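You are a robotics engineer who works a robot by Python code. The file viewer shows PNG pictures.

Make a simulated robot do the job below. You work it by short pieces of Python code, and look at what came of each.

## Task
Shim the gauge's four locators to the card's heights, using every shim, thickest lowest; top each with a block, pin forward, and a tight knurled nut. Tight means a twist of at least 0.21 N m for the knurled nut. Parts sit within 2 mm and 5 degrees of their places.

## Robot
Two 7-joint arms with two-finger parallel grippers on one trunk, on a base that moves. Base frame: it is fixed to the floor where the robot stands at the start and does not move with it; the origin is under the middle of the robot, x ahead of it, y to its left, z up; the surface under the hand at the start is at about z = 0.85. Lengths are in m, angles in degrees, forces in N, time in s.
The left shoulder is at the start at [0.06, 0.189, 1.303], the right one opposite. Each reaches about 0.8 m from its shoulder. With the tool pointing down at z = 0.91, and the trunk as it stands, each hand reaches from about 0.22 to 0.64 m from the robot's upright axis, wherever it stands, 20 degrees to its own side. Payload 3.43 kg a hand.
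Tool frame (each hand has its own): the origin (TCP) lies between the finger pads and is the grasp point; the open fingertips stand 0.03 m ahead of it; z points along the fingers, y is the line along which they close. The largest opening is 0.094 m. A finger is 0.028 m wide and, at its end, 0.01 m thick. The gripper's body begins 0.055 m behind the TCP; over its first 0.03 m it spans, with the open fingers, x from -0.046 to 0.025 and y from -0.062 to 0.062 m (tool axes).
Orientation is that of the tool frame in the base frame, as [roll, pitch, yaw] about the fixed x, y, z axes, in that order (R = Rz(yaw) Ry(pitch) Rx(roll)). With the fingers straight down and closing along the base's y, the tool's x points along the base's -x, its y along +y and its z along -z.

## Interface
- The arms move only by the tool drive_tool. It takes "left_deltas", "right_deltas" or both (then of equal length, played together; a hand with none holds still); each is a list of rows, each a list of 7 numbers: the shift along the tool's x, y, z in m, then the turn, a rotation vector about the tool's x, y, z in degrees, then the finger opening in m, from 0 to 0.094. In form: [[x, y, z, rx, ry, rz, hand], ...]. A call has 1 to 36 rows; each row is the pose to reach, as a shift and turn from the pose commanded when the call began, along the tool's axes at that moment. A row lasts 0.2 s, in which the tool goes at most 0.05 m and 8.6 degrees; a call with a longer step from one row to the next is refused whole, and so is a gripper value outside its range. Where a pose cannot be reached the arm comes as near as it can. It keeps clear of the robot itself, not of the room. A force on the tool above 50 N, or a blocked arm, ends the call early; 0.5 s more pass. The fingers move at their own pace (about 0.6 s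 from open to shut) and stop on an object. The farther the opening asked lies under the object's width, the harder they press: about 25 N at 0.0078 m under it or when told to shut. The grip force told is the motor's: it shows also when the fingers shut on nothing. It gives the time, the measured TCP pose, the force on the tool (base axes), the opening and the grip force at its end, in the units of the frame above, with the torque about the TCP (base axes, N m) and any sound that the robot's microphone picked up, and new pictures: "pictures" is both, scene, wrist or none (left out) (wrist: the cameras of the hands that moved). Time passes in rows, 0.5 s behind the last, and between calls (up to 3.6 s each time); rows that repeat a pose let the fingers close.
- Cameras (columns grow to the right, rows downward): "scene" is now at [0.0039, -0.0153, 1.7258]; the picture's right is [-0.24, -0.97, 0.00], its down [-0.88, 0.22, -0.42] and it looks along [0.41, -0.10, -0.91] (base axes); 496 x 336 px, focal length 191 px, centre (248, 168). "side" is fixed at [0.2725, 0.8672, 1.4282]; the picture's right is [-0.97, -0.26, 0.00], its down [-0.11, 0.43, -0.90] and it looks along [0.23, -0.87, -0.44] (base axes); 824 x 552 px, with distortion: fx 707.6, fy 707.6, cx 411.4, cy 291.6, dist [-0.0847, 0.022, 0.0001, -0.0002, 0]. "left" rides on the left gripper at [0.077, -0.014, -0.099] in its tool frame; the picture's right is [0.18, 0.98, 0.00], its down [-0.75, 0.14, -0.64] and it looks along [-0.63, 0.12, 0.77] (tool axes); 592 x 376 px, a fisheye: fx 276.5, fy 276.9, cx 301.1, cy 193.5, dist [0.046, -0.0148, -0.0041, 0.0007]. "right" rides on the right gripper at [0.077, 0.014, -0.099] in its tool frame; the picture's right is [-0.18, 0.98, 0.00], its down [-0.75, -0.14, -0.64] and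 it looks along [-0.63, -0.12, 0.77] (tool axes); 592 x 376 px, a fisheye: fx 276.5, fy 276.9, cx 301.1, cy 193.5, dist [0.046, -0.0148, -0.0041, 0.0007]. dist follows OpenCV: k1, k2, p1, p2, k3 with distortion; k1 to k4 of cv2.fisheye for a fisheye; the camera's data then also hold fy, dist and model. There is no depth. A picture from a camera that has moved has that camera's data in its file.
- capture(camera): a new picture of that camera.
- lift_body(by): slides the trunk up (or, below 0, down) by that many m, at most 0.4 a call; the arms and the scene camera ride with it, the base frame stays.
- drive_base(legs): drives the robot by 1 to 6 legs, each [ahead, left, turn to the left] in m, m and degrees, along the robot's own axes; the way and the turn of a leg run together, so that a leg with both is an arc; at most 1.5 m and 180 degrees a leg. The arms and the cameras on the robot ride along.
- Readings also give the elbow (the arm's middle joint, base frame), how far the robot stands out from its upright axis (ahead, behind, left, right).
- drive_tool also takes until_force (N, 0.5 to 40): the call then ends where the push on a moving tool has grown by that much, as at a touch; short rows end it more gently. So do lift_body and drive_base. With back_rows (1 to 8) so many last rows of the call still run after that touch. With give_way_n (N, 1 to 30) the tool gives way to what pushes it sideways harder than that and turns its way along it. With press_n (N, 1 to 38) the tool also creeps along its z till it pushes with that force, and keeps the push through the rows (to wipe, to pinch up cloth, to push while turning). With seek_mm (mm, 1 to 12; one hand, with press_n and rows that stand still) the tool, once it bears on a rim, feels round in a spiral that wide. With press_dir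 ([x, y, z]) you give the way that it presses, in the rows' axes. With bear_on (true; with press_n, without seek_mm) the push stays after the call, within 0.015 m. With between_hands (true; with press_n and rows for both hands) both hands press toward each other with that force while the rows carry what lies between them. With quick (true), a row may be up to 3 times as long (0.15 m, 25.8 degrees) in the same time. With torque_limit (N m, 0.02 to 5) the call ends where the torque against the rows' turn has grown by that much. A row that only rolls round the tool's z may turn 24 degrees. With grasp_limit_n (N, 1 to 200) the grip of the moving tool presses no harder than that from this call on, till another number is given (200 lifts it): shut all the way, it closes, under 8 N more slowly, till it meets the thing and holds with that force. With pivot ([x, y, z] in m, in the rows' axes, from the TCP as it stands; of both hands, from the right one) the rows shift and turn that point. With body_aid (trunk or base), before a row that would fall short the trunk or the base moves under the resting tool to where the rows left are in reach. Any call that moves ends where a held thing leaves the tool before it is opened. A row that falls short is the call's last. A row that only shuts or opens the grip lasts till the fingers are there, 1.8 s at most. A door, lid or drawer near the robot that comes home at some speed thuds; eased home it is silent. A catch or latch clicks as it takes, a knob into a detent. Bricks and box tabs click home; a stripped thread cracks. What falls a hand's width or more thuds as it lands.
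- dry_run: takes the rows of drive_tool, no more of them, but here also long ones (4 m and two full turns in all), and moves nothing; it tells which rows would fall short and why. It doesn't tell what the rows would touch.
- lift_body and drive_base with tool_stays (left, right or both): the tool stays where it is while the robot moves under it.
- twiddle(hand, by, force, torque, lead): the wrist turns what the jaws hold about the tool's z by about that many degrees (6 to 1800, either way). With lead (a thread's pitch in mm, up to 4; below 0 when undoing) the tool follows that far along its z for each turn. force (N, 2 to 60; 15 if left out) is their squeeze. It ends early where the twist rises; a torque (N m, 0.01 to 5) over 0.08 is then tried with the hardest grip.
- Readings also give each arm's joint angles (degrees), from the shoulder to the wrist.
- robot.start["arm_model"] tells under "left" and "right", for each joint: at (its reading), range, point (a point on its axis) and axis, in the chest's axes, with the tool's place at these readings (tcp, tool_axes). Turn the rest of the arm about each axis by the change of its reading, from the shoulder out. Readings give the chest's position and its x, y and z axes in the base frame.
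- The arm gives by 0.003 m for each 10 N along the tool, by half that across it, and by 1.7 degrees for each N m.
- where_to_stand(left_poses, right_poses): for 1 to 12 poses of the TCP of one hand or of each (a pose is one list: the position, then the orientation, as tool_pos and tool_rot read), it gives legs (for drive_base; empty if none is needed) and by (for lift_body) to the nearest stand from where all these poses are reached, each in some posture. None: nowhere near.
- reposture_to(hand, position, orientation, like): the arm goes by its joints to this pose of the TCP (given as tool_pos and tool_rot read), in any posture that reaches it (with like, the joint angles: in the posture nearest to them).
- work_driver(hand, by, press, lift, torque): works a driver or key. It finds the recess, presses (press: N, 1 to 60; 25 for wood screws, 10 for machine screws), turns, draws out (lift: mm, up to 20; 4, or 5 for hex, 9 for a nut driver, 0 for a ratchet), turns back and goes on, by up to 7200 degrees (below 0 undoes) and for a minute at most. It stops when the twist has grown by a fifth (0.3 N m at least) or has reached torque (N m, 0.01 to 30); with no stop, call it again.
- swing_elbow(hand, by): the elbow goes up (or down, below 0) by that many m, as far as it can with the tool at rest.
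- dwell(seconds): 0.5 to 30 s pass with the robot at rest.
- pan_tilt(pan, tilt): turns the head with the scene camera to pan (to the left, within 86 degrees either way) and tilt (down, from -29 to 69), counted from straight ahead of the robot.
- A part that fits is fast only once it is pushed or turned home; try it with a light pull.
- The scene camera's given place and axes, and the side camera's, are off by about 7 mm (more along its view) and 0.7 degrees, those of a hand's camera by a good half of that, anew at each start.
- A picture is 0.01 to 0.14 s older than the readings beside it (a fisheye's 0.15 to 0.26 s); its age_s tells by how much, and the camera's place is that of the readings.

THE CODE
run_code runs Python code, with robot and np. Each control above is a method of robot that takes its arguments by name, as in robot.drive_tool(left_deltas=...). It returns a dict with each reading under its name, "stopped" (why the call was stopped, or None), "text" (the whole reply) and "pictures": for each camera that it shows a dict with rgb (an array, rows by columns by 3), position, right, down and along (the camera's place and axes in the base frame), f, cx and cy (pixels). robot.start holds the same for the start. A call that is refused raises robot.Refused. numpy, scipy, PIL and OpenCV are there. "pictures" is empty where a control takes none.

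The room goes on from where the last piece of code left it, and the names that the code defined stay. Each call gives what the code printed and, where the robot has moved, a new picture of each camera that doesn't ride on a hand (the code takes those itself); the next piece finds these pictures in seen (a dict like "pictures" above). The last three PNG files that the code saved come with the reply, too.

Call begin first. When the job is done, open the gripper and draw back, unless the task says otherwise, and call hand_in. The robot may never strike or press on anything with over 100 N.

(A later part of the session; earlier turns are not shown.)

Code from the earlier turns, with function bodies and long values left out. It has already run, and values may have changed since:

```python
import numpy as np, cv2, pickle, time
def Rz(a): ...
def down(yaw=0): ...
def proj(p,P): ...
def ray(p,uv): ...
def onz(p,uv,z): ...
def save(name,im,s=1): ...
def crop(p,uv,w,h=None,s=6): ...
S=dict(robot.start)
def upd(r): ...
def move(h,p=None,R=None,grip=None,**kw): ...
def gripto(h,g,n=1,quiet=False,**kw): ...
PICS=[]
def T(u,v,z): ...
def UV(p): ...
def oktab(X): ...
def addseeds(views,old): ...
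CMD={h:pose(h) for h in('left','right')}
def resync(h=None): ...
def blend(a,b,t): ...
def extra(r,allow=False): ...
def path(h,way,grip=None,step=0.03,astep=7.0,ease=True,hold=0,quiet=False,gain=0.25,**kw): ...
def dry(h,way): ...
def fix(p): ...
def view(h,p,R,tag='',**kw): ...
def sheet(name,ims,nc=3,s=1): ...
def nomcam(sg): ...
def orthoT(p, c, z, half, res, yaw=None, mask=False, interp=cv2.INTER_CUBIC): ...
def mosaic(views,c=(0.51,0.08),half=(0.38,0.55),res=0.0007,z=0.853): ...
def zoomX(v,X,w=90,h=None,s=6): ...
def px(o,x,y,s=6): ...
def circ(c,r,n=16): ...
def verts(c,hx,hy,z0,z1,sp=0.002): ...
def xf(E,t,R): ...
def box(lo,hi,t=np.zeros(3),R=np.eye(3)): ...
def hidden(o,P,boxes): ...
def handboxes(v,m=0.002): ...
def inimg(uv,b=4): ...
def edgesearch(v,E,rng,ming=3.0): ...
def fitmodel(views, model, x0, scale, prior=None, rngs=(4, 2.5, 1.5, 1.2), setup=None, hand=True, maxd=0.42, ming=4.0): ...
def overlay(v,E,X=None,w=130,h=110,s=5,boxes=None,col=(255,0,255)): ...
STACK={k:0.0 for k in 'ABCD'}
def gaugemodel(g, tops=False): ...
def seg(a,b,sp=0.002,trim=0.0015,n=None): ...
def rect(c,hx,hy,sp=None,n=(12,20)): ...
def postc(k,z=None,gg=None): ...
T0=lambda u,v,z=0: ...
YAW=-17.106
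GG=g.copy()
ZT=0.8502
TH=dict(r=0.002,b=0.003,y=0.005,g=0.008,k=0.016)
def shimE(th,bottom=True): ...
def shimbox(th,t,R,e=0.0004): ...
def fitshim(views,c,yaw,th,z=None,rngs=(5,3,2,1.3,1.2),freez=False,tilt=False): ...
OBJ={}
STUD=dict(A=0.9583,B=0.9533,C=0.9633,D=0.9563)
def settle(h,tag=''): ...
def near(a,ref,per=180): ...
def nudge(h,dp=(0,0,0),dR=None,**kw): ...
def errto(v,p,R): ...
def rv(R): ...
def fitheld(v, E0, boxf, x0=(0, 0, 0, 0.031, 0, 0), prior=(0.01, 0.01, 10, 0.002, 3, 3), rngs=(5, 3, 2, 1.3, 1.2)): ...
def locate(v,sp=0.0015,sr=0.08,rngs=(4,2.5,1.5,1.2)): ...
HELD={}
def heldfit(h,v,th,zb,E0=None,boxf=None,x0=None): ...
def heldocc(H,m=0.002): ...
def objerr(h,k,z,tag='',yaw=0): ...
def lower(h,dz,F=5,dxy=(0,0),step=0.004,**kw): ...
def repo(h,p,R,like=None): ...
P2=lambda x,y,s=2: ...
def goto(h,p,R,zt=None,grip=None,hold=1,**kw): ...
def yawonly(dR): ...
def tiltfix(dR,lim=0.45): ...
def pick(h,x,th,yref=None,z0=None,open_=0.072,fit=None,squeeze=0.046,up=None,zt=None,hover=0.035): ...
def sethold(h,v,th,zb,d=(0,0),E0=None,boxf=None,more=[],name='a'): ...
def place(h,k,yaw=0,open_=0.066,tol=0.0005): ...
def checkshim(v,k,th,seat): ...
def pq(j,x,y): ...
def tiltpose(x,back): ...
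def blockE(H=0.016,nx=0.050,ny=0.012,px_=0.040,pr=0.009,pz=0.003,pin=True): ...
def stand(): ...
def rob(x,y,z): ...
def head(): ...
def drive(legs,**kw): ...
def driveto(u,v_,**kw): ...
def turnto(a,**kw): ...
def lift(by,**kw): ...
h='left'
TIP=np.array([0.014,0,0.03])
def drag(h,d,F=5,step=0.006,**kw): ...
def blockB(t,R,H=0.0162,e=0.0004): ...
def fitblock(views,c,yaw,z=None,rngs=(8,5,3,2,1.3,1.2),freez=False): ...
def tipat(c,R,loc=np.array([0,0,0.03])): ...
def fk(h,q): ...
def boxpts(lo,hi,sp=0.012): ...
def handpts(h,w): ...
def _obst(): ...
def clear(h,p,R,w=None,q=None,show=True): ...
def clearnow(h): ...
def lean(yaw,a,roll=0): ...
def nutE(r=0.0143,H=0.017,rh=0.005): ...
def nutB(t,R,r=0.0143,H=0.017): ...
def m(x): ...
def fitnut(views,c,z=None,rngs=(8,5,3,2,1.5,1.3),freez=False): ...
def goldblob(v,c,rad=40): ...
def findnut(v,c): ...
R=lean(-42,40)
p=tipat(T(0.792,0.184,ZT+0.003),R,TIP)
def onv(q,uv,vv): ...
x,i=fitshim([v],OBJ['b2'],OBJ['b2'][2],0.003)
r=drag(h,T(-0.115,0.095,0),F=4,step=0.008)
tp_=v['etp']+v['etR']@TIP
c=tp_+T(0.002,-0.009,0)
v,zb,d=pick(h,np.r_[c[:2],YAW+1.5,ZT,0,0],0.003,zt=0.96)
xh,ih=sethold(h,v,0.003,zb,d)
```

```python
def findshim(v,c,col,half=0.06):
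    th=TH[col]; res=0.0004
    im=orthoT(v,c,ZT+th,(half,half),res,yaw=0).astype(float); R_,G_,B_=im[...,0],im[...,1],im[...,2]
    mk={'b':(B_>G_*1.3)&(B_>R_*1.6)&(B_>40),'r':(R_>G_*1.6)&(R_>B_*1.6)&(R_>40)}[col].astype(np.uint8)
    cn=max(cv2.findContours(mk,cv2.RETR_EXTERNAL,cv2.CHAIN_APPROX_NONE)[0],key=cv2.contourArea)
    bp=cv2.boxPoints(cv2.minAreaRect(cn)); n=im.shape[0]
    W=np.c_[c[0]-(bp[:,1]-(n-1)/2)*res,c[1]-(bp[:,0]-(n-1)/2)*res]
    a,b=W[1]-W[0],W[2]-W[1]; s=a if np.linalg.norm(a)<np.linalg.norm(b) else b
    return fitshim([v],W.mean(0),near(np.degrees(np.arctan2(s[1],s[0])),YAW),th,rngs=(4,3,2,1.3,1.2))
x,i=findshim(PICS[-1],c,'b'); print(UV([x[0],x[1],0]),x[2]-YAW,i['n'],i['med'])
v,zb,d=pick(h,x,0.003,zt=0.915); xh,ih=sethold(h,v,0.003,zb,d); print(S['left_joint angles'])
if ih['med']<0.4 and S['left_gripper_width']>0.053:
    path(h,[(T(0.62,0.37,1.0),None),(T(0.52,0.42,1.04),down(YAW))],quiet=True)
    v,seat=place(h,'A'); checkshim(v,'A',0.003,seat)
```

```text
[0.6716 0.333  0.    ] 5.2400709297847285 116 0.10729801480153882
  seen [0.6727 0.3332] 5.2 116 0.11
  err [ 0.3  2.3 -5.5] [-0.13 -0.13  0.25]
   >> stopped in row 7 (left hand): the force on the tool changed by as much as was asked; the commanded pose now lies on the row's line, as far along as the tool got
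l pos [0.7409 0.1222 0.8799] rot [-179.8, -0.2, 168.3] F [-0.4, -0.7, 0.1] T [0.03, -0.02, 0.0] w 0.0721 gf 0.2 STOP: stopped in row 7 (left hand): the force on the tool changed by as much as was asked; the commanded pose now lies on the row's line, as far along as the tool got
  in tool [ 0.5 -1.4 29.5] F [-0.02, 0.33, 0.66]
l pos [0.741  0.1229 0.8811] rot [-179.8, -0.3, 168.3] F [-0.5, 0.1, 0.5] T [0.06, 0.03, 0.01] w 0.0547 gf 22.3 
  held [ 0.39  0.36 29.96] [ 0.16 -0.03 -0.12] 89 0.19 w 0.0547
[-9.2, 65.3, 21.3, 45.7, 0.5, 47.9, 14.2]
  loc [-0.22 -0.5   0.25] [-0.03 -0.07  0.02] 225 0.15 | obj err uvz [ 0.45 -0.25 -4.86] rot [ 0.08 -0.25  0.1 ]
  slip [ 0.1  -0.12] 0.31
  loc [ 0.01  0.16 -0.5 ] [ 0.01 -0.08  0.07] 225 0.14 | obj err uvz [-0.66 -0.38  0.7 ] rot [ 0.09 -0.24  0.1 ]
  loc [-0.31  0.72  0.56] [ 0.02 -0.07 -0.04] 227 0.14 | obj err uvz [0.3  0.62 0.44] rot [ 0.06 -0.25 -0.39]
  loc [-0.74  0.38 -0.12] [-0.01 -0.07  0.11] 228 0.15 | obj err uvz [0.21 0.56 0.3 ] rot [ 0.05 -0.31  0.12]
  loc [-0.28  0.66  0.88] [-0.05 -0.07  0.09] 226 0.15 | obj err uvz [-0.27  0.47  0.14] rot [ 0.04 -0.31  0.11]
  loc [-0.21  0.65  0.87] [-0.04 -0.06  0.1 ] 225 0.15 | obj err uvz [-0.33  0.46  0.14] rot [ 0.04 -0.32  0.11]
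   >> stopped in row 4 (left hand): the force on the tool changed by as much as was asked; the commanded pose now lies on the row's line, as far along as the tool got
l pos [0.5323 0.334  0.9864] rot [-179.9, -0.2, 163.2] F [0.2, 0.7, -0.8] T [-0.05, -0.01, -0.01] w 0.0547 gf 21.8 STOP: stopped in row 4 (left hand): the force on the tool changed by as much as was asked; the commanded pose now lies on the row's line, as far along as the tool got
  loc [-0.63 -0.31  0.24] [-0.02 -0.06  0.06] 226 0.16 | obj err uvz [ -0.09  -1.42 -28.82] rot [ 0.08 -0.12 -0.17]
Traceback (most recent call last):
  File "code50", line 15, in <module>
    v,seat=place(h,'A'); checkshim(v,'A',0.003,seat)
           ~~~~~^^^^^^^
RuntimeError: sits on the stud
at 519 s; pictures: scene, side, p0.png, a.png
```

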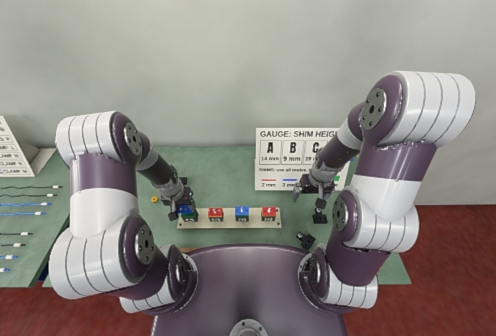

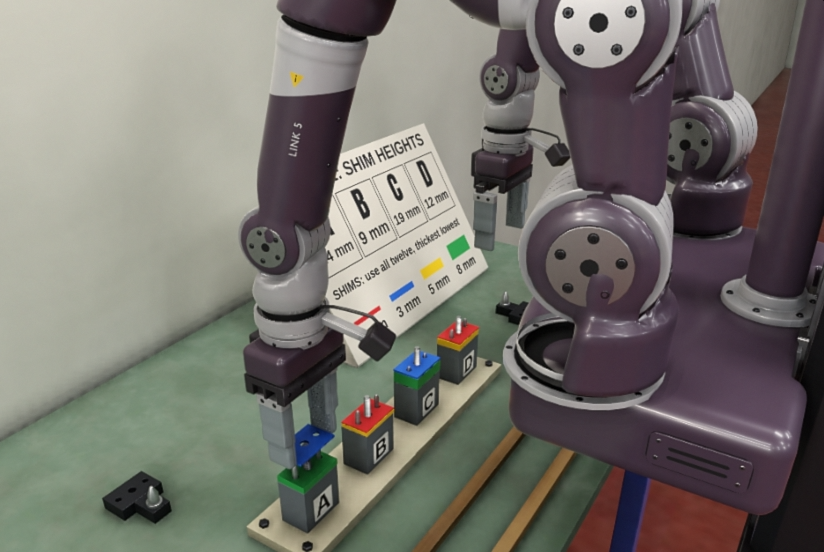

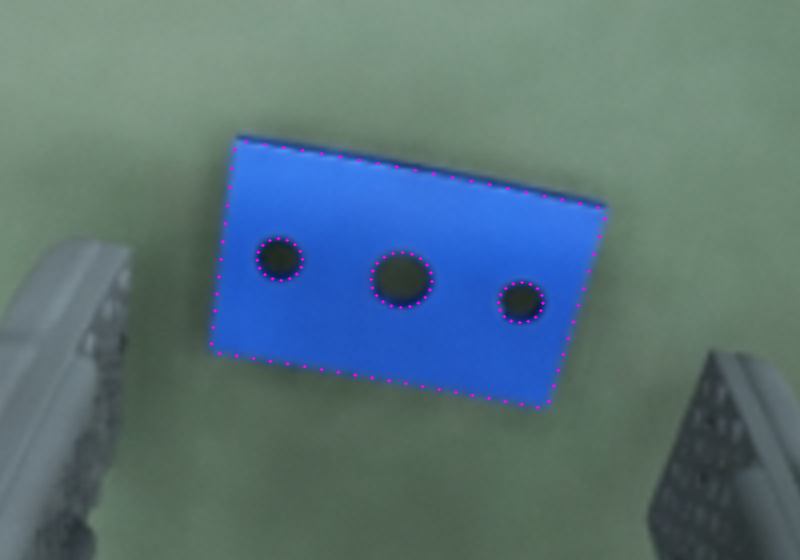

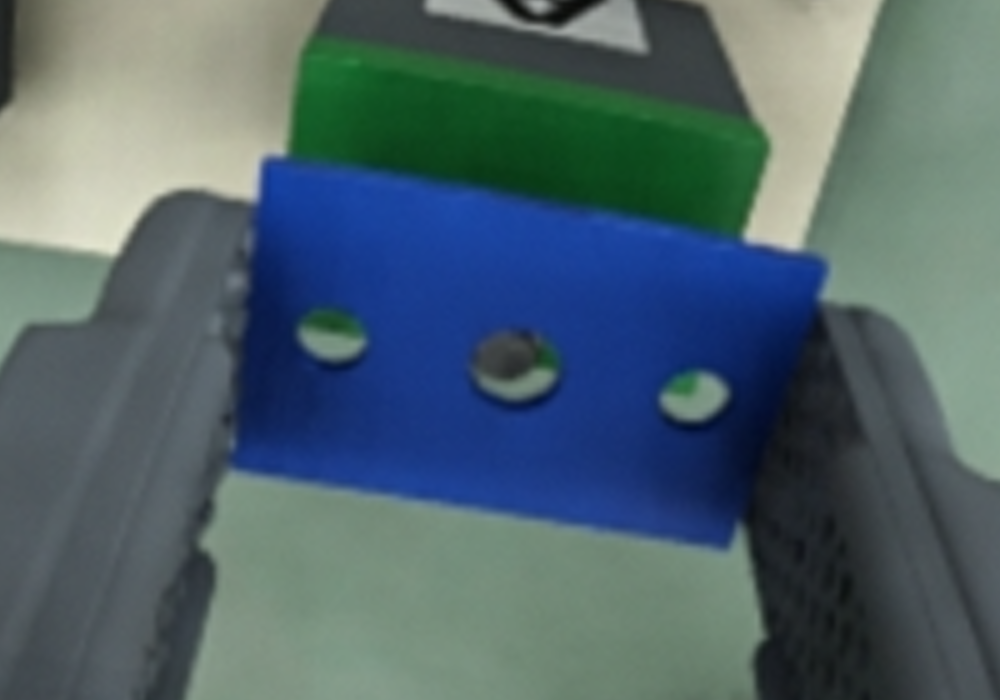

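```python
nudge(h,T(0,-0.0010,0.005),hold=1)
v,i,dp,dR,de=objerr(h,'A',STUD['A']+0.004)
H=HELD[h]
xh,ih=fitheld(v,shimE(0.003),lambda t,R:[shimbox(0.003,t,R)],x0=H['x'],prior=(.01,.01,3,0.001,10,10)); print(xh,ih['med'],ih['sd'],H['x'])
save('a',overlay(v,ih['E'],None,200,140,5,ih['B']))
```

```text
loc [-0.62  0.39  0.29] [-0.02 -0.07  0.06] 227 0.14 | obj err uvz [-0.25 -0.58  1.17] rot [ 0.11 -0.13 -0.15]
[ 0.0003  0.0002 -0.1223  0.0309 -0.6189 -3.5298] 0.37341715488602245 [0.0002 0.0001 0.4435 0.0004 0.8064 0.4419] [ 0.0004  0.0004  0.1567  0.03   -0.0322 -0.1197]
at 520 s; pictures: scene, side, a.png
```

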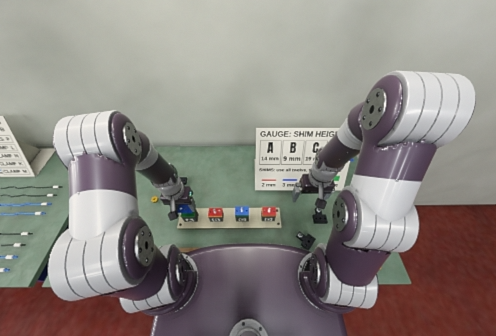

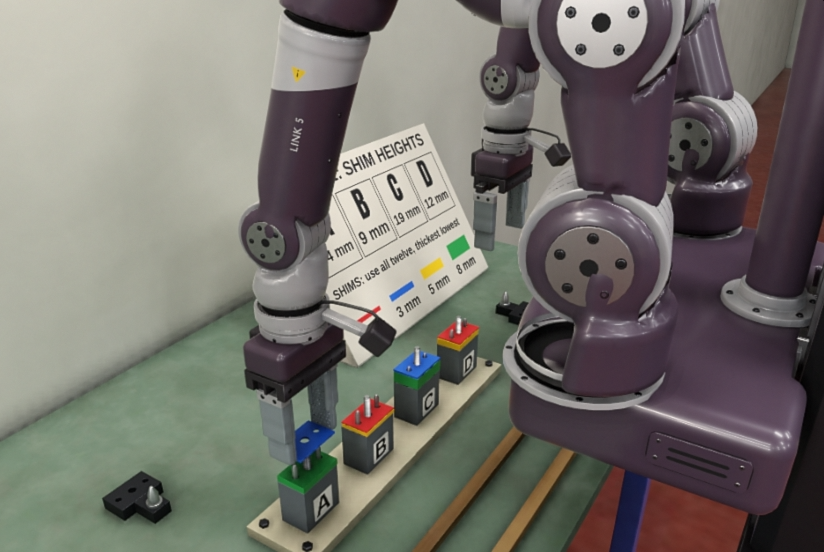

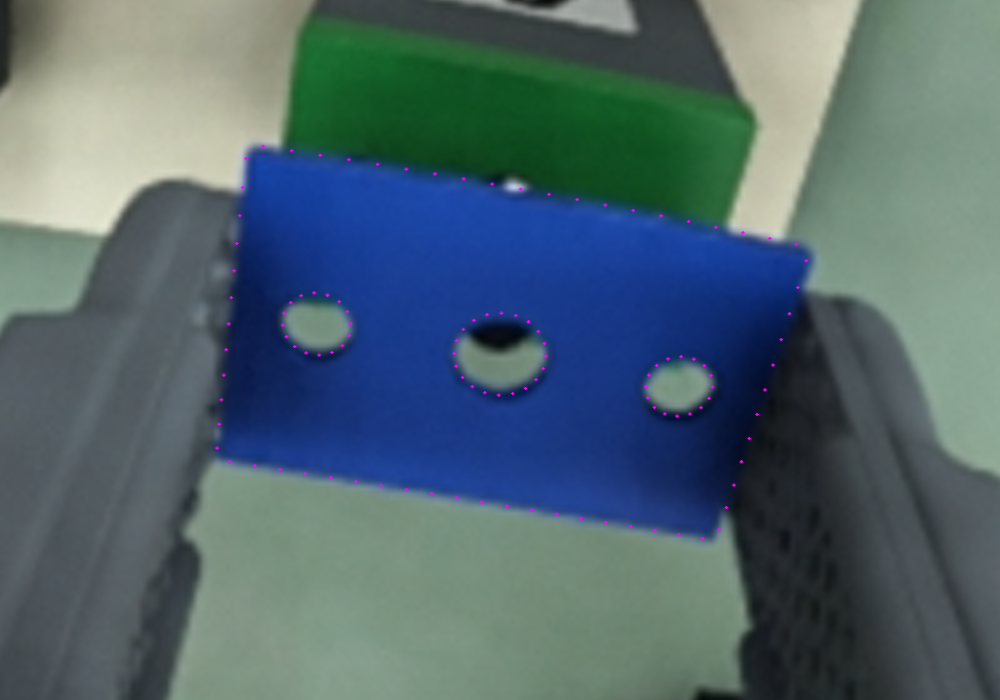

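```python
lib8=r'''
def align(h,k,yaw=0,tol=0.0007,z_end=0.002,check=True):
    H=HELD[h]; zs=[0.0065,0.004,z_end,0.005,z_end,0.005,z_end]; zc=STUD[k]+0.009
    v,i,dp,dR,de=objerr(h,k,zc,yaw=yaw)
    if check:
        xh,ih=heldfit(h,v,H['th'],H['x'][3],H['E0'],H['boxf'],x0=H['x']); dd=(xh-H['x'])[:2]*1000; print('  slip',dd.round(2),round(ih['med'],2))
        if np.abs(dd).max()>0.8 or ih['med']>0.6: save('a',v['rgb'],2); raise RuntimeError('slipped')
    for it,z in enumerate(zs):
        if i['med']>0.35: raise RuntimeError('bad loc')
        zc=STUD[k]+z
        dR=tiltfix(dR) if it<2 else (yawonly(dR) if abs(rv(dR)[2])>0.5 else np.eye(3)); Rn=dR@v['etR']
        d=postc(k,zc,GG)-Rn@H['t']-v['etp']; d[:2]*=(1 if it==0 else 0.6)
        nudge(h,d,dR,hold=1)
        v,i,dp,dR,de=objerr(h,k,zc,yaw=yaw)
        if it>=1 and z<=0.004 and np.hypot(*de[:2])<tol and abs(rv(dR)[2])<0.6: break
    return v,de,zc-de[2]
def place(h,k,yaw=0,open_=0.066,fly=True,F1=5,F2=10,gap=0.0016):
    H=HELD[h]; seat=0.9203+STACK[k]
    if fly:
        p=postc(k,STUD[k]+0.010,GG)-down(YAW+yaw+H['dyaw'])@H['t']
        goto(h,p,down(YAW+yaw+H['dyaw']),quiet=True)
    v,de,zb=align(h,k,yaw,check=fly)
    r=lower(h,zb-(STUD[k]-0.007),F=F1,dxy=de[:2]*0.25,step=0.002); tries=0
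    for it in range(9):
        v,i,dp,dR,de=objerr(h,k,seat,yaw=yaw)
        zb=seat-de[2]
        if zb>STUD[k]-0.002:
            tries+=1
            if tries>2: save('a',crop(v,proj(v,postc(k,zb,GG)),200,140,5)[0]); raise RuntimeError('sits on the stud')
            nudge(h,[de[0]*0.7,de[1]*0.7,0.003],hold=1); lower(h,0.010,F=F1,step=0.002); continue
        if de[2]>-gap: break
        dz=-de[2]-0.0003
        if zb>0.946: dz=zb-0.938 if seat<0.936 else dz
        r=lower(h,dz,F=F2,dxy=de[:2]*0.5,step=0.003)
    else: save('a',crop(v,proj(v,postc(k,zb,GG)),200,140,5)[0]); raise RuntimeError('not down')
    save('b',crop(v,proj(v,postc(k,seat,GG)),200,160,4)[0])
    gripto(h,open_,n=2,quiet=True)
    STACK[k]+=H['th']; HELD[h]=None
    c=CMD[h][0]; move(h,[c[0],c[1],1.02+(0.015 if H['th']>0.01 else 0)],None,step=0.02,quiet=True,hold=1)
    v=settle(h); locate(v)
    return v,seat
'''
open('lib8.py','w').write(lib8); exec(lib8)
v,seat=place(h,'A',fly=False); checkshim(v,'A',0.003,seat)
```

```text
loc [-0.67  0.38  0.26] [-0.02 -0.07  0.06] 223 0.15 | obj err uvz [-0.21 -0.55  6.14] rot [ 0.1  -0.13 -0.16]
  loc [-0.18  0.35 -0.58] [-0.01 -0.07  0.05] 226 0.16 | obj err uvz [ 0.6   0.37 -0.51] rot [ 0.1  -0.17 -0.16]
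  loc [-0.54  0.04  0.37] [-0.06 -0.01  0.04] 226 0.14 | obj err uvz [ 0.76  0.39 -1.14] rot [ 0.07 -0.06 -0.17]
  loc [-0.39 -0.07 -0.08] [ 0.   -0.07  0.02] 221 0.12 | obj err uvz [-0.35  0.33  0.75] rot [ 0.07 -0.14 -0.17]
  loc [-0.58 -0.33  0.26] [-0.01 -0.04  0.03] 213 0.15 | obj err uvz [ -0.93  -0.07 -23.32] rot [ 0.08 -0.18 -0.17]
  loc [0.23 0.43 0.16] [ 0.05 -0.09  0.  ] 199 0.16 | obj err uvz [-0.3  -0.35 -9.85] rot [ 0.07 -0.16 -0.16]
  loc [-0.09  0.73 -0.52] [ 0.04 -0.04  0.05] 193 0.15 | obj err uvz [0.17 0.31 0.16] rot [ 0.1  -0.19 -0.13]
  rests [-0.27 -0.44  0.31] -0.03 0.16 {'A': 0.011, 'B': 0.007, 'C': 0.019, 'D': 0.012}
at 531 s; pictures: scene, side, b.png, c.png
```

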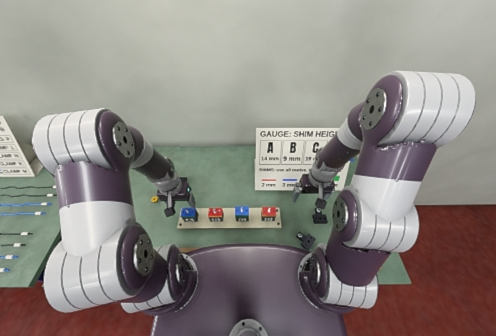

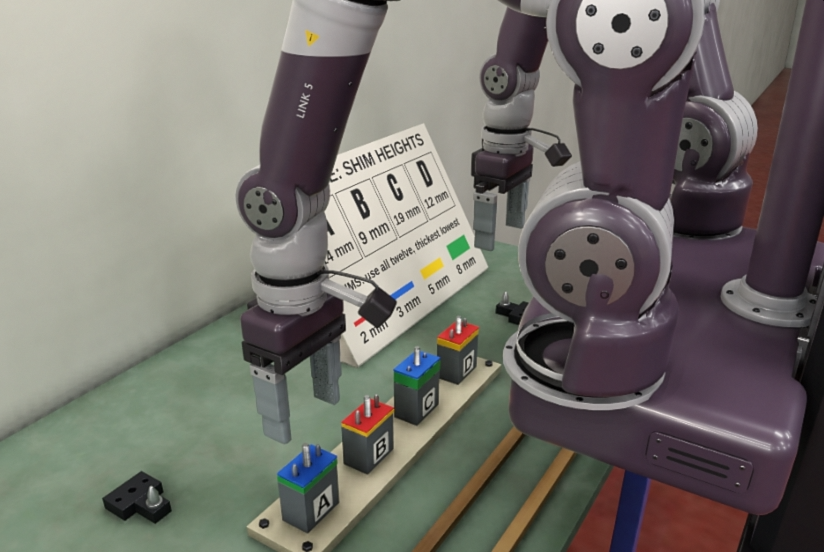

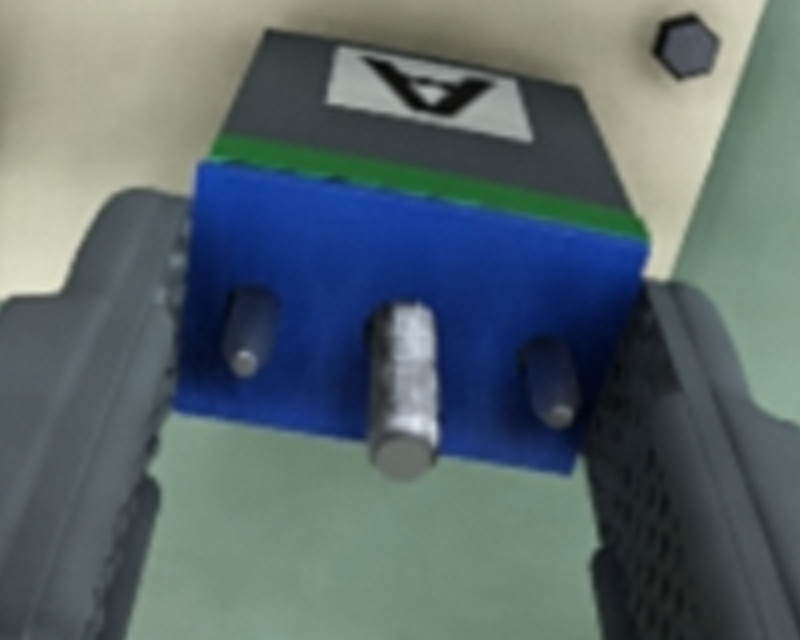

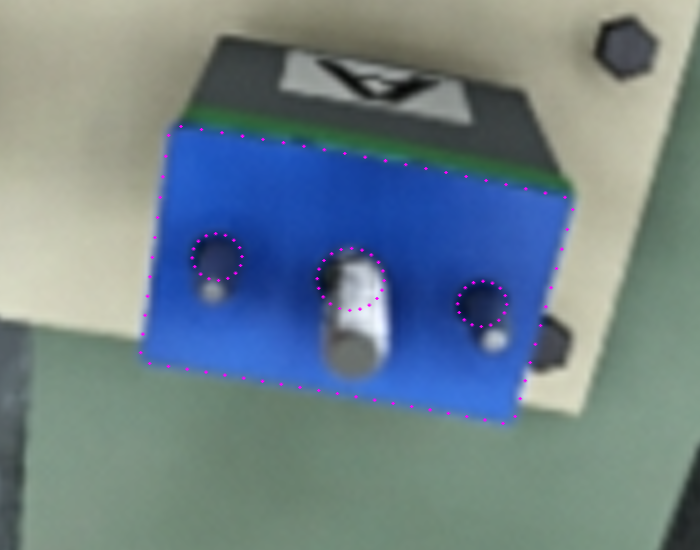

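```python
path('left',[(T(0.44,0.46,1.08),None)],quiet=True)
lift(0.09)
move('left',rob(0.30,0.19,1.15),down(head()),grip=0.072); move('right',rob(0.30,-0.19,1.15),down(head()))
OBJ['r3']=None
d=ray(PICS[21],P2(868,436,2.5)); x,i=findshim(PICS[21],T(0.79,-0.10,0),'r') if False else (None,None)
res_=[]
corn=np.array([[sx*0.014,sy*0.009,0.03] for sx in(-1,1) for sy in(-1,1)])
for yw in (50,60,70,80,90):
  for a in (30,35,40,45,50):
    for sp in (0,-30,-45,-60,-75,-90,90,180):
        R=lean(yw,a)@Rz(-sp); lo=corn[np.argmin((corn@R.T)[:,2])] if sp else TIP
        p=tipat(T(0.791,-0.114,ZT+0.002),R,lo); o=clear('right',p,R,0.002,show=False)
        res_.append((min(v_[0] for v_ in o.values()),yw,a,sp,o,UV(p-R[:,2]*0.205)))
res_.sort(key=lambda t:-t[0])
for t in res_[:12]: print(t)
print([t for t in res_ if t[3]==0][:3])
```

```text
chest z 1.3131 None
l pos [0.5001 0.2864 1.15  ] rot [179.9, 0.3, 163.0] F [0.6, -0.1, -0.6] T [-0.04, -0.02, 0.02] w 0.0721 gf 0.0 
r pos [ 0.3861 -0.0759  1.1517] rot [180.0, 0.1, 162.6] F [0.1, 0.8, -0.2] T [0.0, -0.05, -0.01] w 0.0941 gf 0.2 
(0.015, 60, 45, -45, {'wall': (0.015, 'body'), 'card': (0.018, 'wrist'), 'wedge': (0.017, 'body'), 'table': (0.03, 'body')}, array([ 0.7167, -0.2497,  1.0299]))
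(0.014, 60, 50, -60, {'wall': (0.016, 'fing'), 'card': (0.028, 'wrist'), 'wedge': (0.014, 'cam'), 'table': (0.017, 'body')}, array([ 0.7123, -0.2655,  1.0146]))
(0.011, 60, 40, -45, {'wall': (0.011, 'body'), 'card': (0.015, 'wrist'), 'wedge': (0.017, 'cam'), 'table': (0.038, 'body')}, array([ 0.7248, -0.2358,  1.0427]))
(0.011, 60, 50, -45, {'wall': (0.018, 'fing'), 'card': (0.024, 'wrist'), 'wedge': (0.011, 'body'), 'table': (0.022, 'body')}, array([ 0.7093, -0.2626,  1.0157]))
(0.008, 60, 45, -60, {'wall': (0.016, 'fing'), 'card': (0.022, 'wrist'), 'wedge': (0.008, 'cam'), 'table': (0.026, 'body')}, array([ 0.7197, -0.2527,  1.0288]))
(0.007, 60, 35, -30, {'wall': (0.007, 'body'), 'card': (0.013, 'wrist'), 'wedge': (0.012, 'body'), 'table': (0.051, 'body')}, array([ 0.7297, -0.2185,  1.0542]))
(0.007, 60, 35, -45, {'wall': (0.007, 'body'), 'card': (0.016, 'wrist'), 'wedge': (0.01, 'cam'), 'table': (0.046, 'body')}, array([ 0.7333, -0.221 ,  1.054 ]))
(0.007, 60, 40, -30, {'wall': (0.01, 'body'), 'card': (0.011, 'wrist'), 'wedge': (0.007, 'body'), 'table': (0.044, 'body')}, array([ 0.7212, -0.2334,  1.0429]))
(0.007, 70, 50, -75, {'wall': (0.007, 'body'), 'card': (0.05, 'cam'), 'wedge': (0.023, 'cam'), 'table': (0.015, 'body')}, array([ 0.7427, -0.2796,  1.0127]))
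(0.006, 70, 45, -75, {'wall': (0.006, 'body'), 'card': (0.048, 'cam'), 'wedge': (0.014, 'cam'), 'table': (0.024, 'body')}, array([ 0.7477, -0.2658,  1.0271]))
(0.005, 70, 50, -45, {'wall': (0.005, 'body'), 'card': (0.05, 'wrist'), 'wedge': (0.017, 'body'), 'table': (0.022, 'body')}, array([ 0.7363, -0.2745,  1.0157]))
(0.005, 70, 50, -60, {'wall': (0.005, 'body'), 'card': (0.055, 'wrist'), 'wedge': (0.034, 'body'), 'table': (0.017, 'body')}, array([ 0.7398, -0.2768,  1.0146]))
[(0.002, 60, 45, 0, {'wall': (0.005, 'body'), 'card': (0.015, 'wrist'), 'wedge': (0.002, 'body'), 'table': (0.022, 'cam')}, array([ 0.7129, -0.2493,  1.0283])), (0.002, 60, 50, 0, {'wall': (0.008, 'body'), 'card': (0.022, 'wrist'), 'wedge': (0.002, 'body'), 'table': (0.009, 'cam')}, array([ 0.7055, -0.2621,  1.014 ])), (0.001, 60, 40, 0, {'wall': (0.001, 'body'), 'card': (0.012, 'wrist'), 'wedge': (0.002, 'body'), 'table': (0.035, 'cam')}, array([ 0.7208, -0.2355,  1.0412]))]
at 538 s; pictures: scene, side
```

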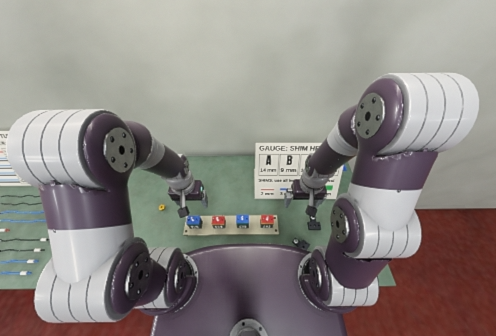

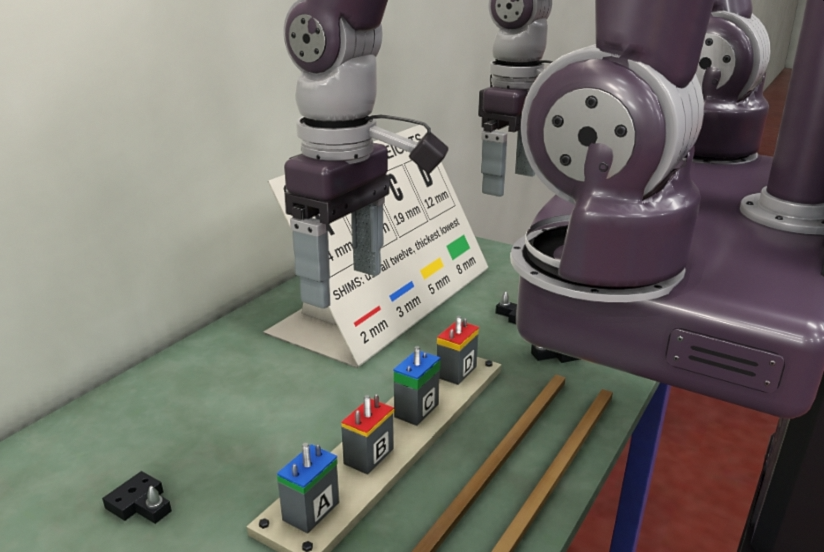

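```python
r=upd(robot.pan_tilt(pan=-80,tilt=50)); save('a',r['pictures']['scene']['rgb'],2)
r=driveto(-0.14,0.22)
if not r['stopped']: r=driveto(-0.14,-0.80)
save('b',r['pictures']['scene']['rgb'],2)
```

```text
stand [-0.1398  0.2228  0.206 ] stopped None out [0.35, 0.252, 0.261, 0.255] chest z 1.3143
stand [-0.1446 -0.8054  0.206 ] stopped None out [0.35, 0.253, 0.262, 0.267] chest z 1.3143
at 548 s; pictures: scene, side, a.png, b.png
```

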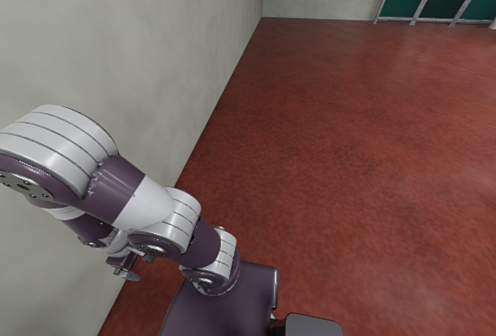

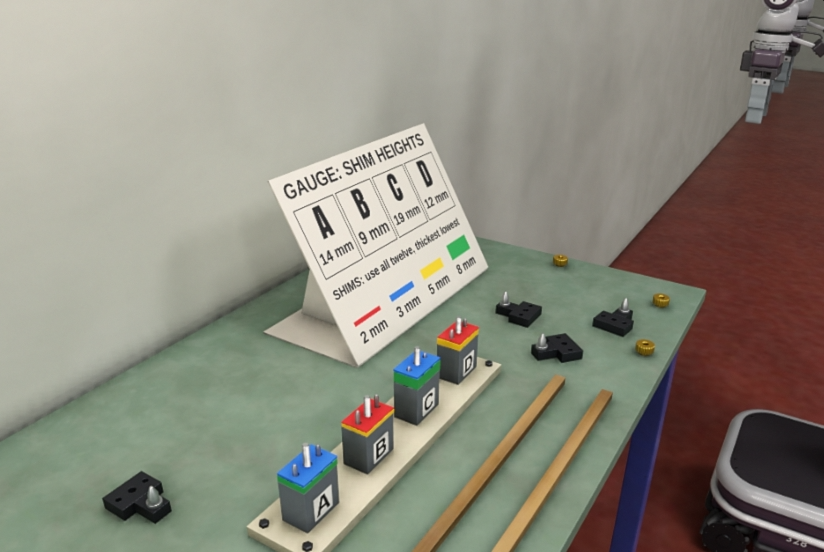

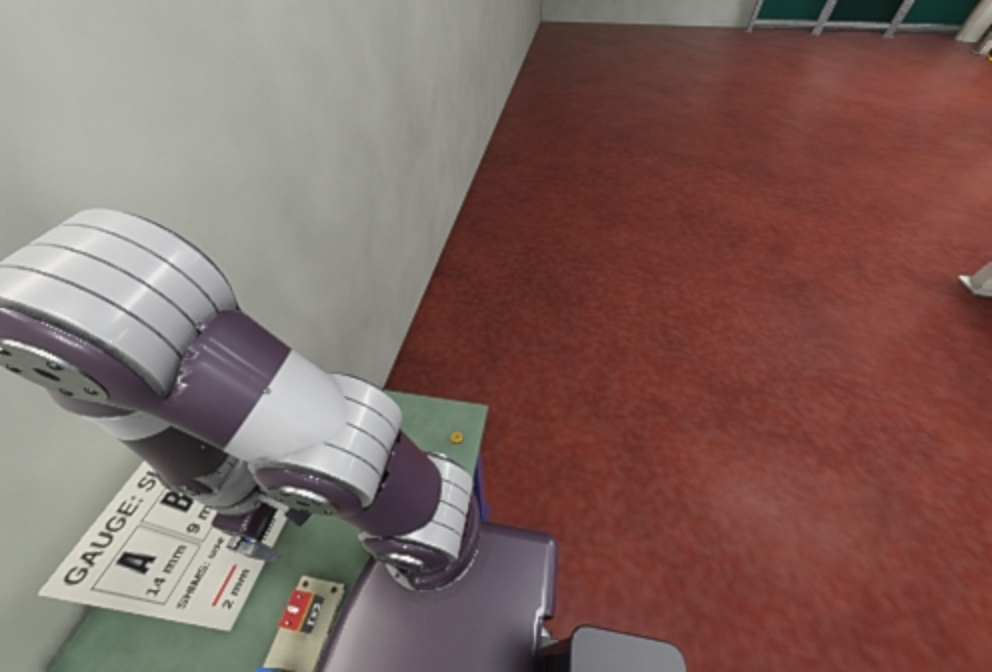

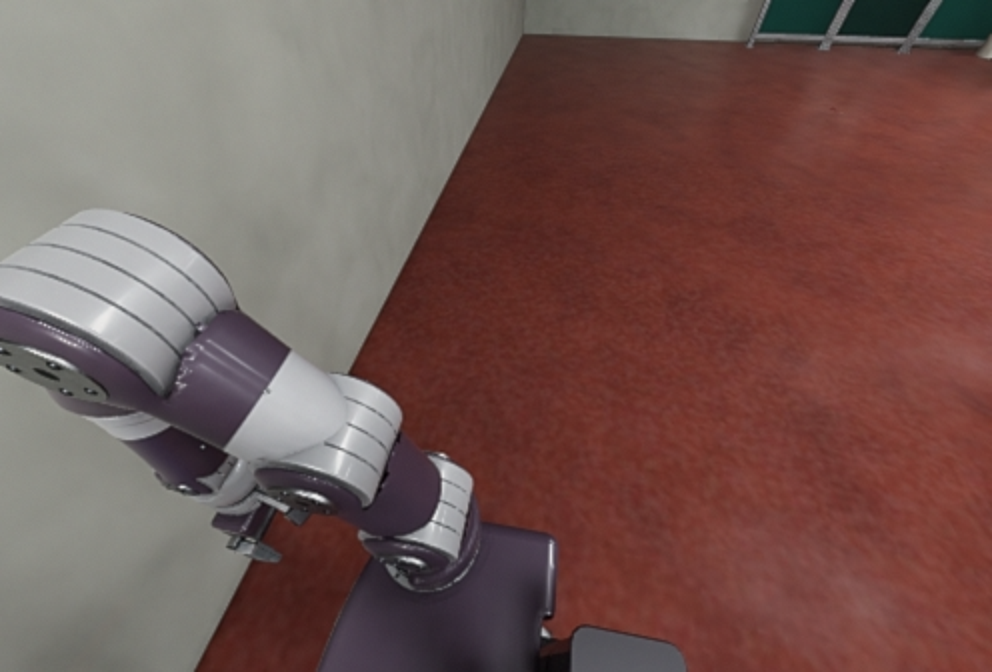

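```python
upd(robot.pan_tilt(pan=0,tilt=55))
r=turnto(90)
if not r['stopped']: r=driveto(0.49,-0.80)
if not r['stopped']: r=driveto(0.495,-0.665)
h='right'
v=view(h,T(0.70,-0.34,1.06),lean(85,12),grip=0.072); clearnow(h); print(S['right_joint angles'])
save('a',v['rgb'],2); VE=[v]
```

```text
stand [-0.1428 -0.8126 89.306 ] stopped None out [0.35, 0.257, 0.265, 0.266] chest z 1.3139
stand [ 0.4925 -0.7916 90.506 ] stopped None out [0.35, 0.257, 0.256, 0.254] chest z 1.3134
stand [ 0.4918 -0.664  90.206 ] stopped None out [0.349, 0.259, 0.255, 0.254] chest z 1.3136
171 aim [ 0.569  -0.5309  1.06  ] err [-1.6  1.8 -0.3] rot [-0.17  0.22  0.14]
  clear {'wall': (0.069, 'upper'), 'card': (0.081, 'body'), 'wedge': (0.18, 'fing'), 'table': (0.259, 'body')}
[3.9, 25.7, 16.8, 140.8, 0.6, -14.9, 0.9]
at 562 s; pictures: scene, side, a.png
```

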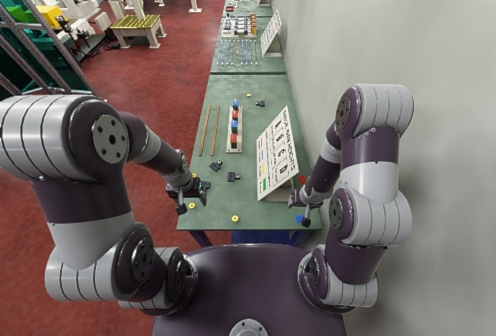

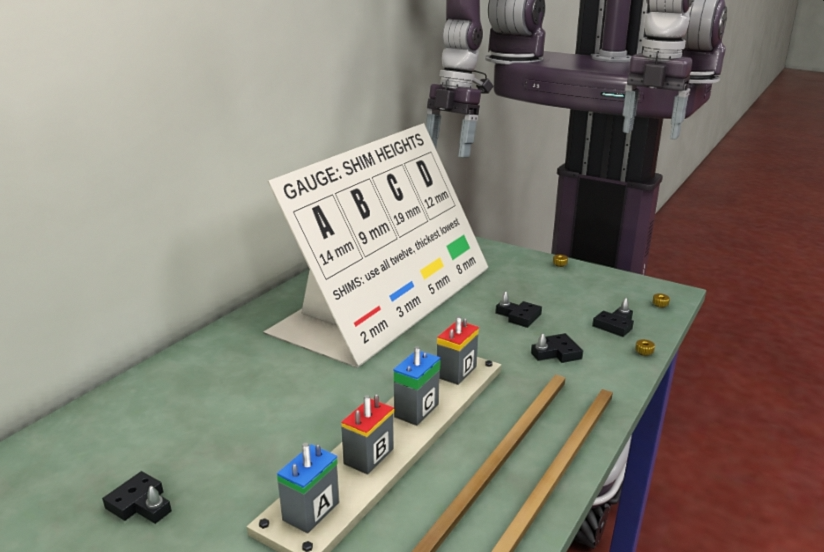

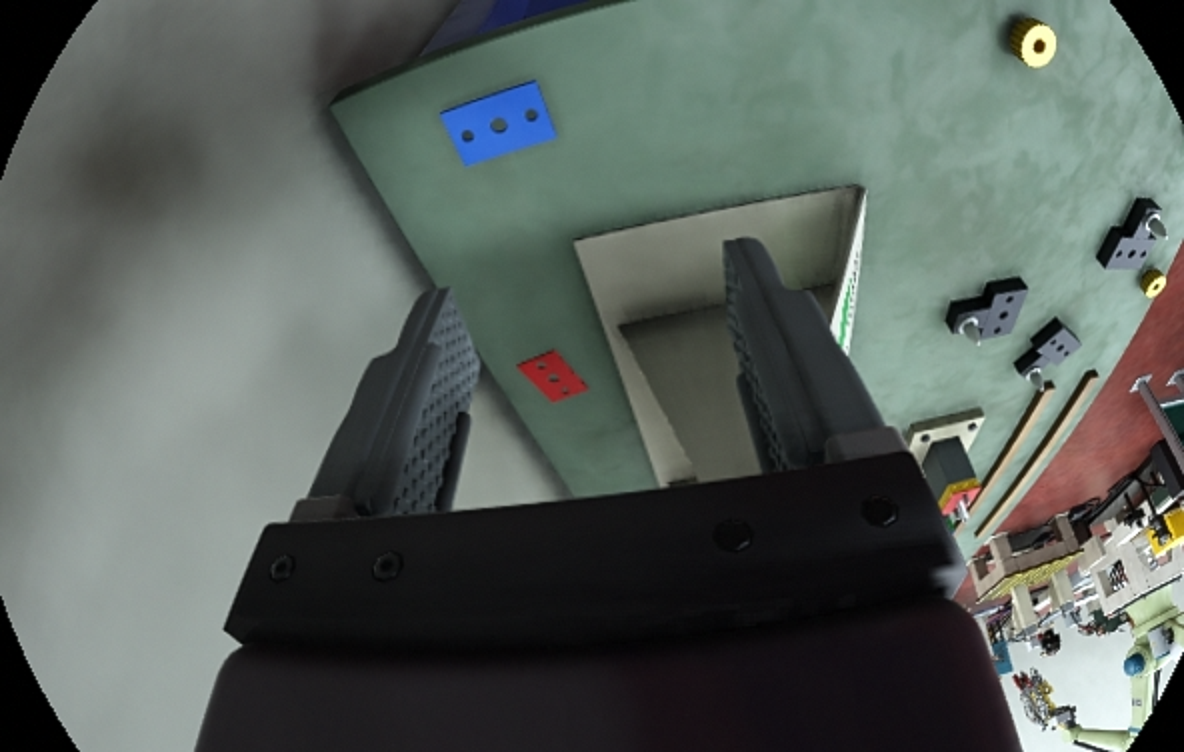

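```python
x,i=findshim(v,T(0.751,-0.319,0),'b'); OBJ['b3']=x; print('b3',UV([x[0],x[1],0]),x[2]-YAW,i['med'])
xr,i=findshim(v,T(0.79,-0.10,0),'r',half=0.045); OBJ['r3']=xr; print('r3',UV([xr[0],xr[1],0]),xr[2]-YAW,i['med'])
for n,uv in dict(corner=(331,105),wall=(430,280),wall2=(568,492),cardback=(574,241),gusset=(620,327),cardbr=(862,186)).items(): print(n,UV(onz(v,P2(*uv),0.851)))
R=lean(90,10); c=np.array([x[0],x[1],ZT+0.003])+T(-0.008,-0.002,0); p=tipat(c,R,TIP); clear(h,p,R,0.004)
path(h,[(p+T(-0.01,0,0.08),R,0.004),(p+[0,0,0.03],R)],hold=1); clearnow(h)
v=settle(h); x,i=findshim(v,x,'b'); print('b3',UV([x[0],x[1],0]),x[2]-YAW,i['med'])
dp,dR=errto(v,p+[0,0,0.005],R); r=nudge(h,dp,dR,until_force=4,step=0.008,ease=False,quiet=False)
r=lower(h,0.010,F=3,step=0.001); v=settle(h); print('tip',UV(v['etp']+v['etR']@TIP)); save('a',v['rgb'],1.5)
if r['stopped']:
    drag(h,[0,0,0],hold=2,F=4); r=drag(h,T(-0.20,0.01,0),F=4,step=0.008); clearnow(h)
    nudge(h,[0,0,0.06],step=0.02); v=settle(h); save('b',v['rgb'],1.5)
    x,i=findshim(v,T(0.55,-0.309,0),'b'); OBJ['b3']=x; print('b3',UV([x[0],x[1],0]),x[2]-YAW,i['med'])
```

```text
b3 [ 0.7497 -0.319   0.    ] -89.40825196696056 0.12645152905621093
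Traceback (most recent call last):
  File "code56", line 3, in <module>
    xr,i=findshim(v,T(0.79,-0.10,0),'r',half=0.045); OBJ['r3']=xr; print('r3',UV([xr[0],xr[1],0]),xr[2]-YAW,i['med'])
         ~~~~~~~~^^^^^^^^^^^^^^^^^^^^^^^^^^^^^^^^^^
  File "code50", line 10, in findshim
    return fitshim([v],W.mean(0),near(np.degrees(np.arctan2(s[1],s[0])),YAW),th,rngs=(4,3,2,1.3,1.2))
  File "code15", line 22, in fitshim
    x,i=fitmodel(views,m,[c[0],c[1],yaw,z,0,0],[1e-3,1e-3,.3,1e-3,.3,.3],prior=[.02,.02,30,0.01 if freez else 1e-5]+[20 if tilt else 0.01]*2,rngs=rngs)
        ~~~~~~~~^^^^^^^^^^^^^^^^^^^^^^^^^^^^^^^^^^^^^^^^^^^^^^^^^^^^^^^^^^^^^^^^^^^^^^^^^^^^^^^^^^^^^^^^^^^^^^^^^^^^^^^^^^^^^^^^^^^^^^^^^^^^^^^^^^^^^^^
ValueError: need at least one array to concatenate
at 562 s; pictures: none, as the robot has not moved
```

```python
d_=list(fitmodel.__defaults__); print(d_); d_[4]=0.6; fitmodel.__defaults__=tuple(d_)
xr,i=findshim(v,T(0.79,-0.10,0),'r',half=0.045); OBJ['r3']=xr; print('r3',UV([xr[0],xr[1],0]),xr[2]-YAW,i['med'])
for n,uv in dict(corner=(331,105),wall=(430,280),wall2=(568,492),cardback=(574,241),gusset=(620,327),cardbr=(862,186)).items(): print(n,UV(onz(v,P2(*uv),0.851)))
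x=OBJ['b3']
R=lean(90,10); c=np.array([x[0],x[1],ZT+0.003])+T(-0.008,-0.002,0); p=tipat(c,R,TIP); clear(h,p,R,0.004)
path(h,[(p+T(-0.01,0,0.08),R,0.004),(p+[0,0,0.03],R)],hold=1); clearnow(h)
v=settle(h)
dp,dR=errto(v,p+[0,0,0.005],R); r=nudge(h,dp,dR,until_force=4,step=0.008,ease=False,quiet=False)
r=lower(h,0.010,F=3,step=0.001); v=settle(h); print('tip',UV(v['etp']+v['etR']@TIP)); save('a',v['rgb'],1.5)
if r['stopped']:
    drag(h,[0,0,0],hold=2,F=4); r=drag(h,T(-0.20,0.01,0),F=4,step=0.008); clearnow(h)
    nudge(h,[0,0,0.06],step=0.02); v=settle(h); save('b',v['rgb'],1.5)
    x,i=findshim(v,T(0.55,-0.309,0),'b'); OBJ['b3']=x; print('b3',UV([x[0],x[1],0]),x[2]-YAW,i['med'])
```

```text
[None, (4, 2.5, 1.5, 1.2), None, True, 0.42, 4.0]
r3 [ 0.7896 -0.1014  0.    ] 12.512080854030932 0.17951877924590398
corner [ 0.8345 -0.3657  0.851 ]
wall [ 0.8382 -0.2271  0.851 ]
wall2 [0.8399 0.096  0.851 ]
cardback [ 0.7335 -0.2272  0.851 ]
gusset [ 0.7235 -0.1411  0.851 ]
cardbr [ 0.5422 -0.2244  0.851 ]
  clear {'wall': (0.029, 'body'), 'card': (0.084, 'wrist'), 'wedge': (0.143, 'body'), 'table': (0.085, 'body')}
r pos [ 0.6172 -0.5165  0.9139] rot [179.6, 10.1, -107.3] F [0.0, -0.3, 0.0] T [-0.02, -0.02, 0.01] w 0.0036 gf 0.2 
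  clear {'wall': (0.011, 'upper'), 'card': (0.08, 'wrist'), 'wedge': (0.144, 'body'), 'table': (0.113, 'body')}
r pos [ 0.6165 -0.518   0.8921] rot [-179.8, 9.9, -107.0] F [0.3, -0.4, -0.3] T [-0.02, -0.01, -0.02] w 0.0036 gf 0.1 
   >> stopped in row 9 (right hand): the force on the tool changed by as much as was asked; the commanded pose now lies on the row's line, as far along as the tool got
r pos [ 0.6163 -0.5175  0.8855] rot [-179.8, 9.9, -107.0] F [0.4, 0.0, 0.3] T [0.0, 0.04, 0.0] w 0.0036 gf 0.0 STOP: stopped in row 9 (right hand): the force on the tool changed by as much as was asked; the commanded pose now lies on the row's line, as far along as the tool got
tip [ 0.7417 -0.3217  0.8535]
r pos [ 0.6163 -0.5176  0.8853] rot [-179.7, 10.0, -107.0] F [0.4, -0.5, 5.5] T [-0.04, 0.02, -0.01] w 0.0036 gf 0.3 
r pos [ 0.4273 -0.4482  0.8849] rot [-179.6, 10.0, -107.0] F [1.8, -0.4, 5.1] T [-0.13, -0.07, 0.02] w 0.0034 gf 0.0 
  clear {'wall': (0.083, 'upper'), 'card': (0.05, 'body'), 'wedge': (0.136, 'body'), 'table': (0.084, 'body')}
b3 [ 0.5517 -0.3094  0.    ] -89.47937742185135 0.09966816994481786
at 578 s; pictures: scene, side, a.png, b.png
```

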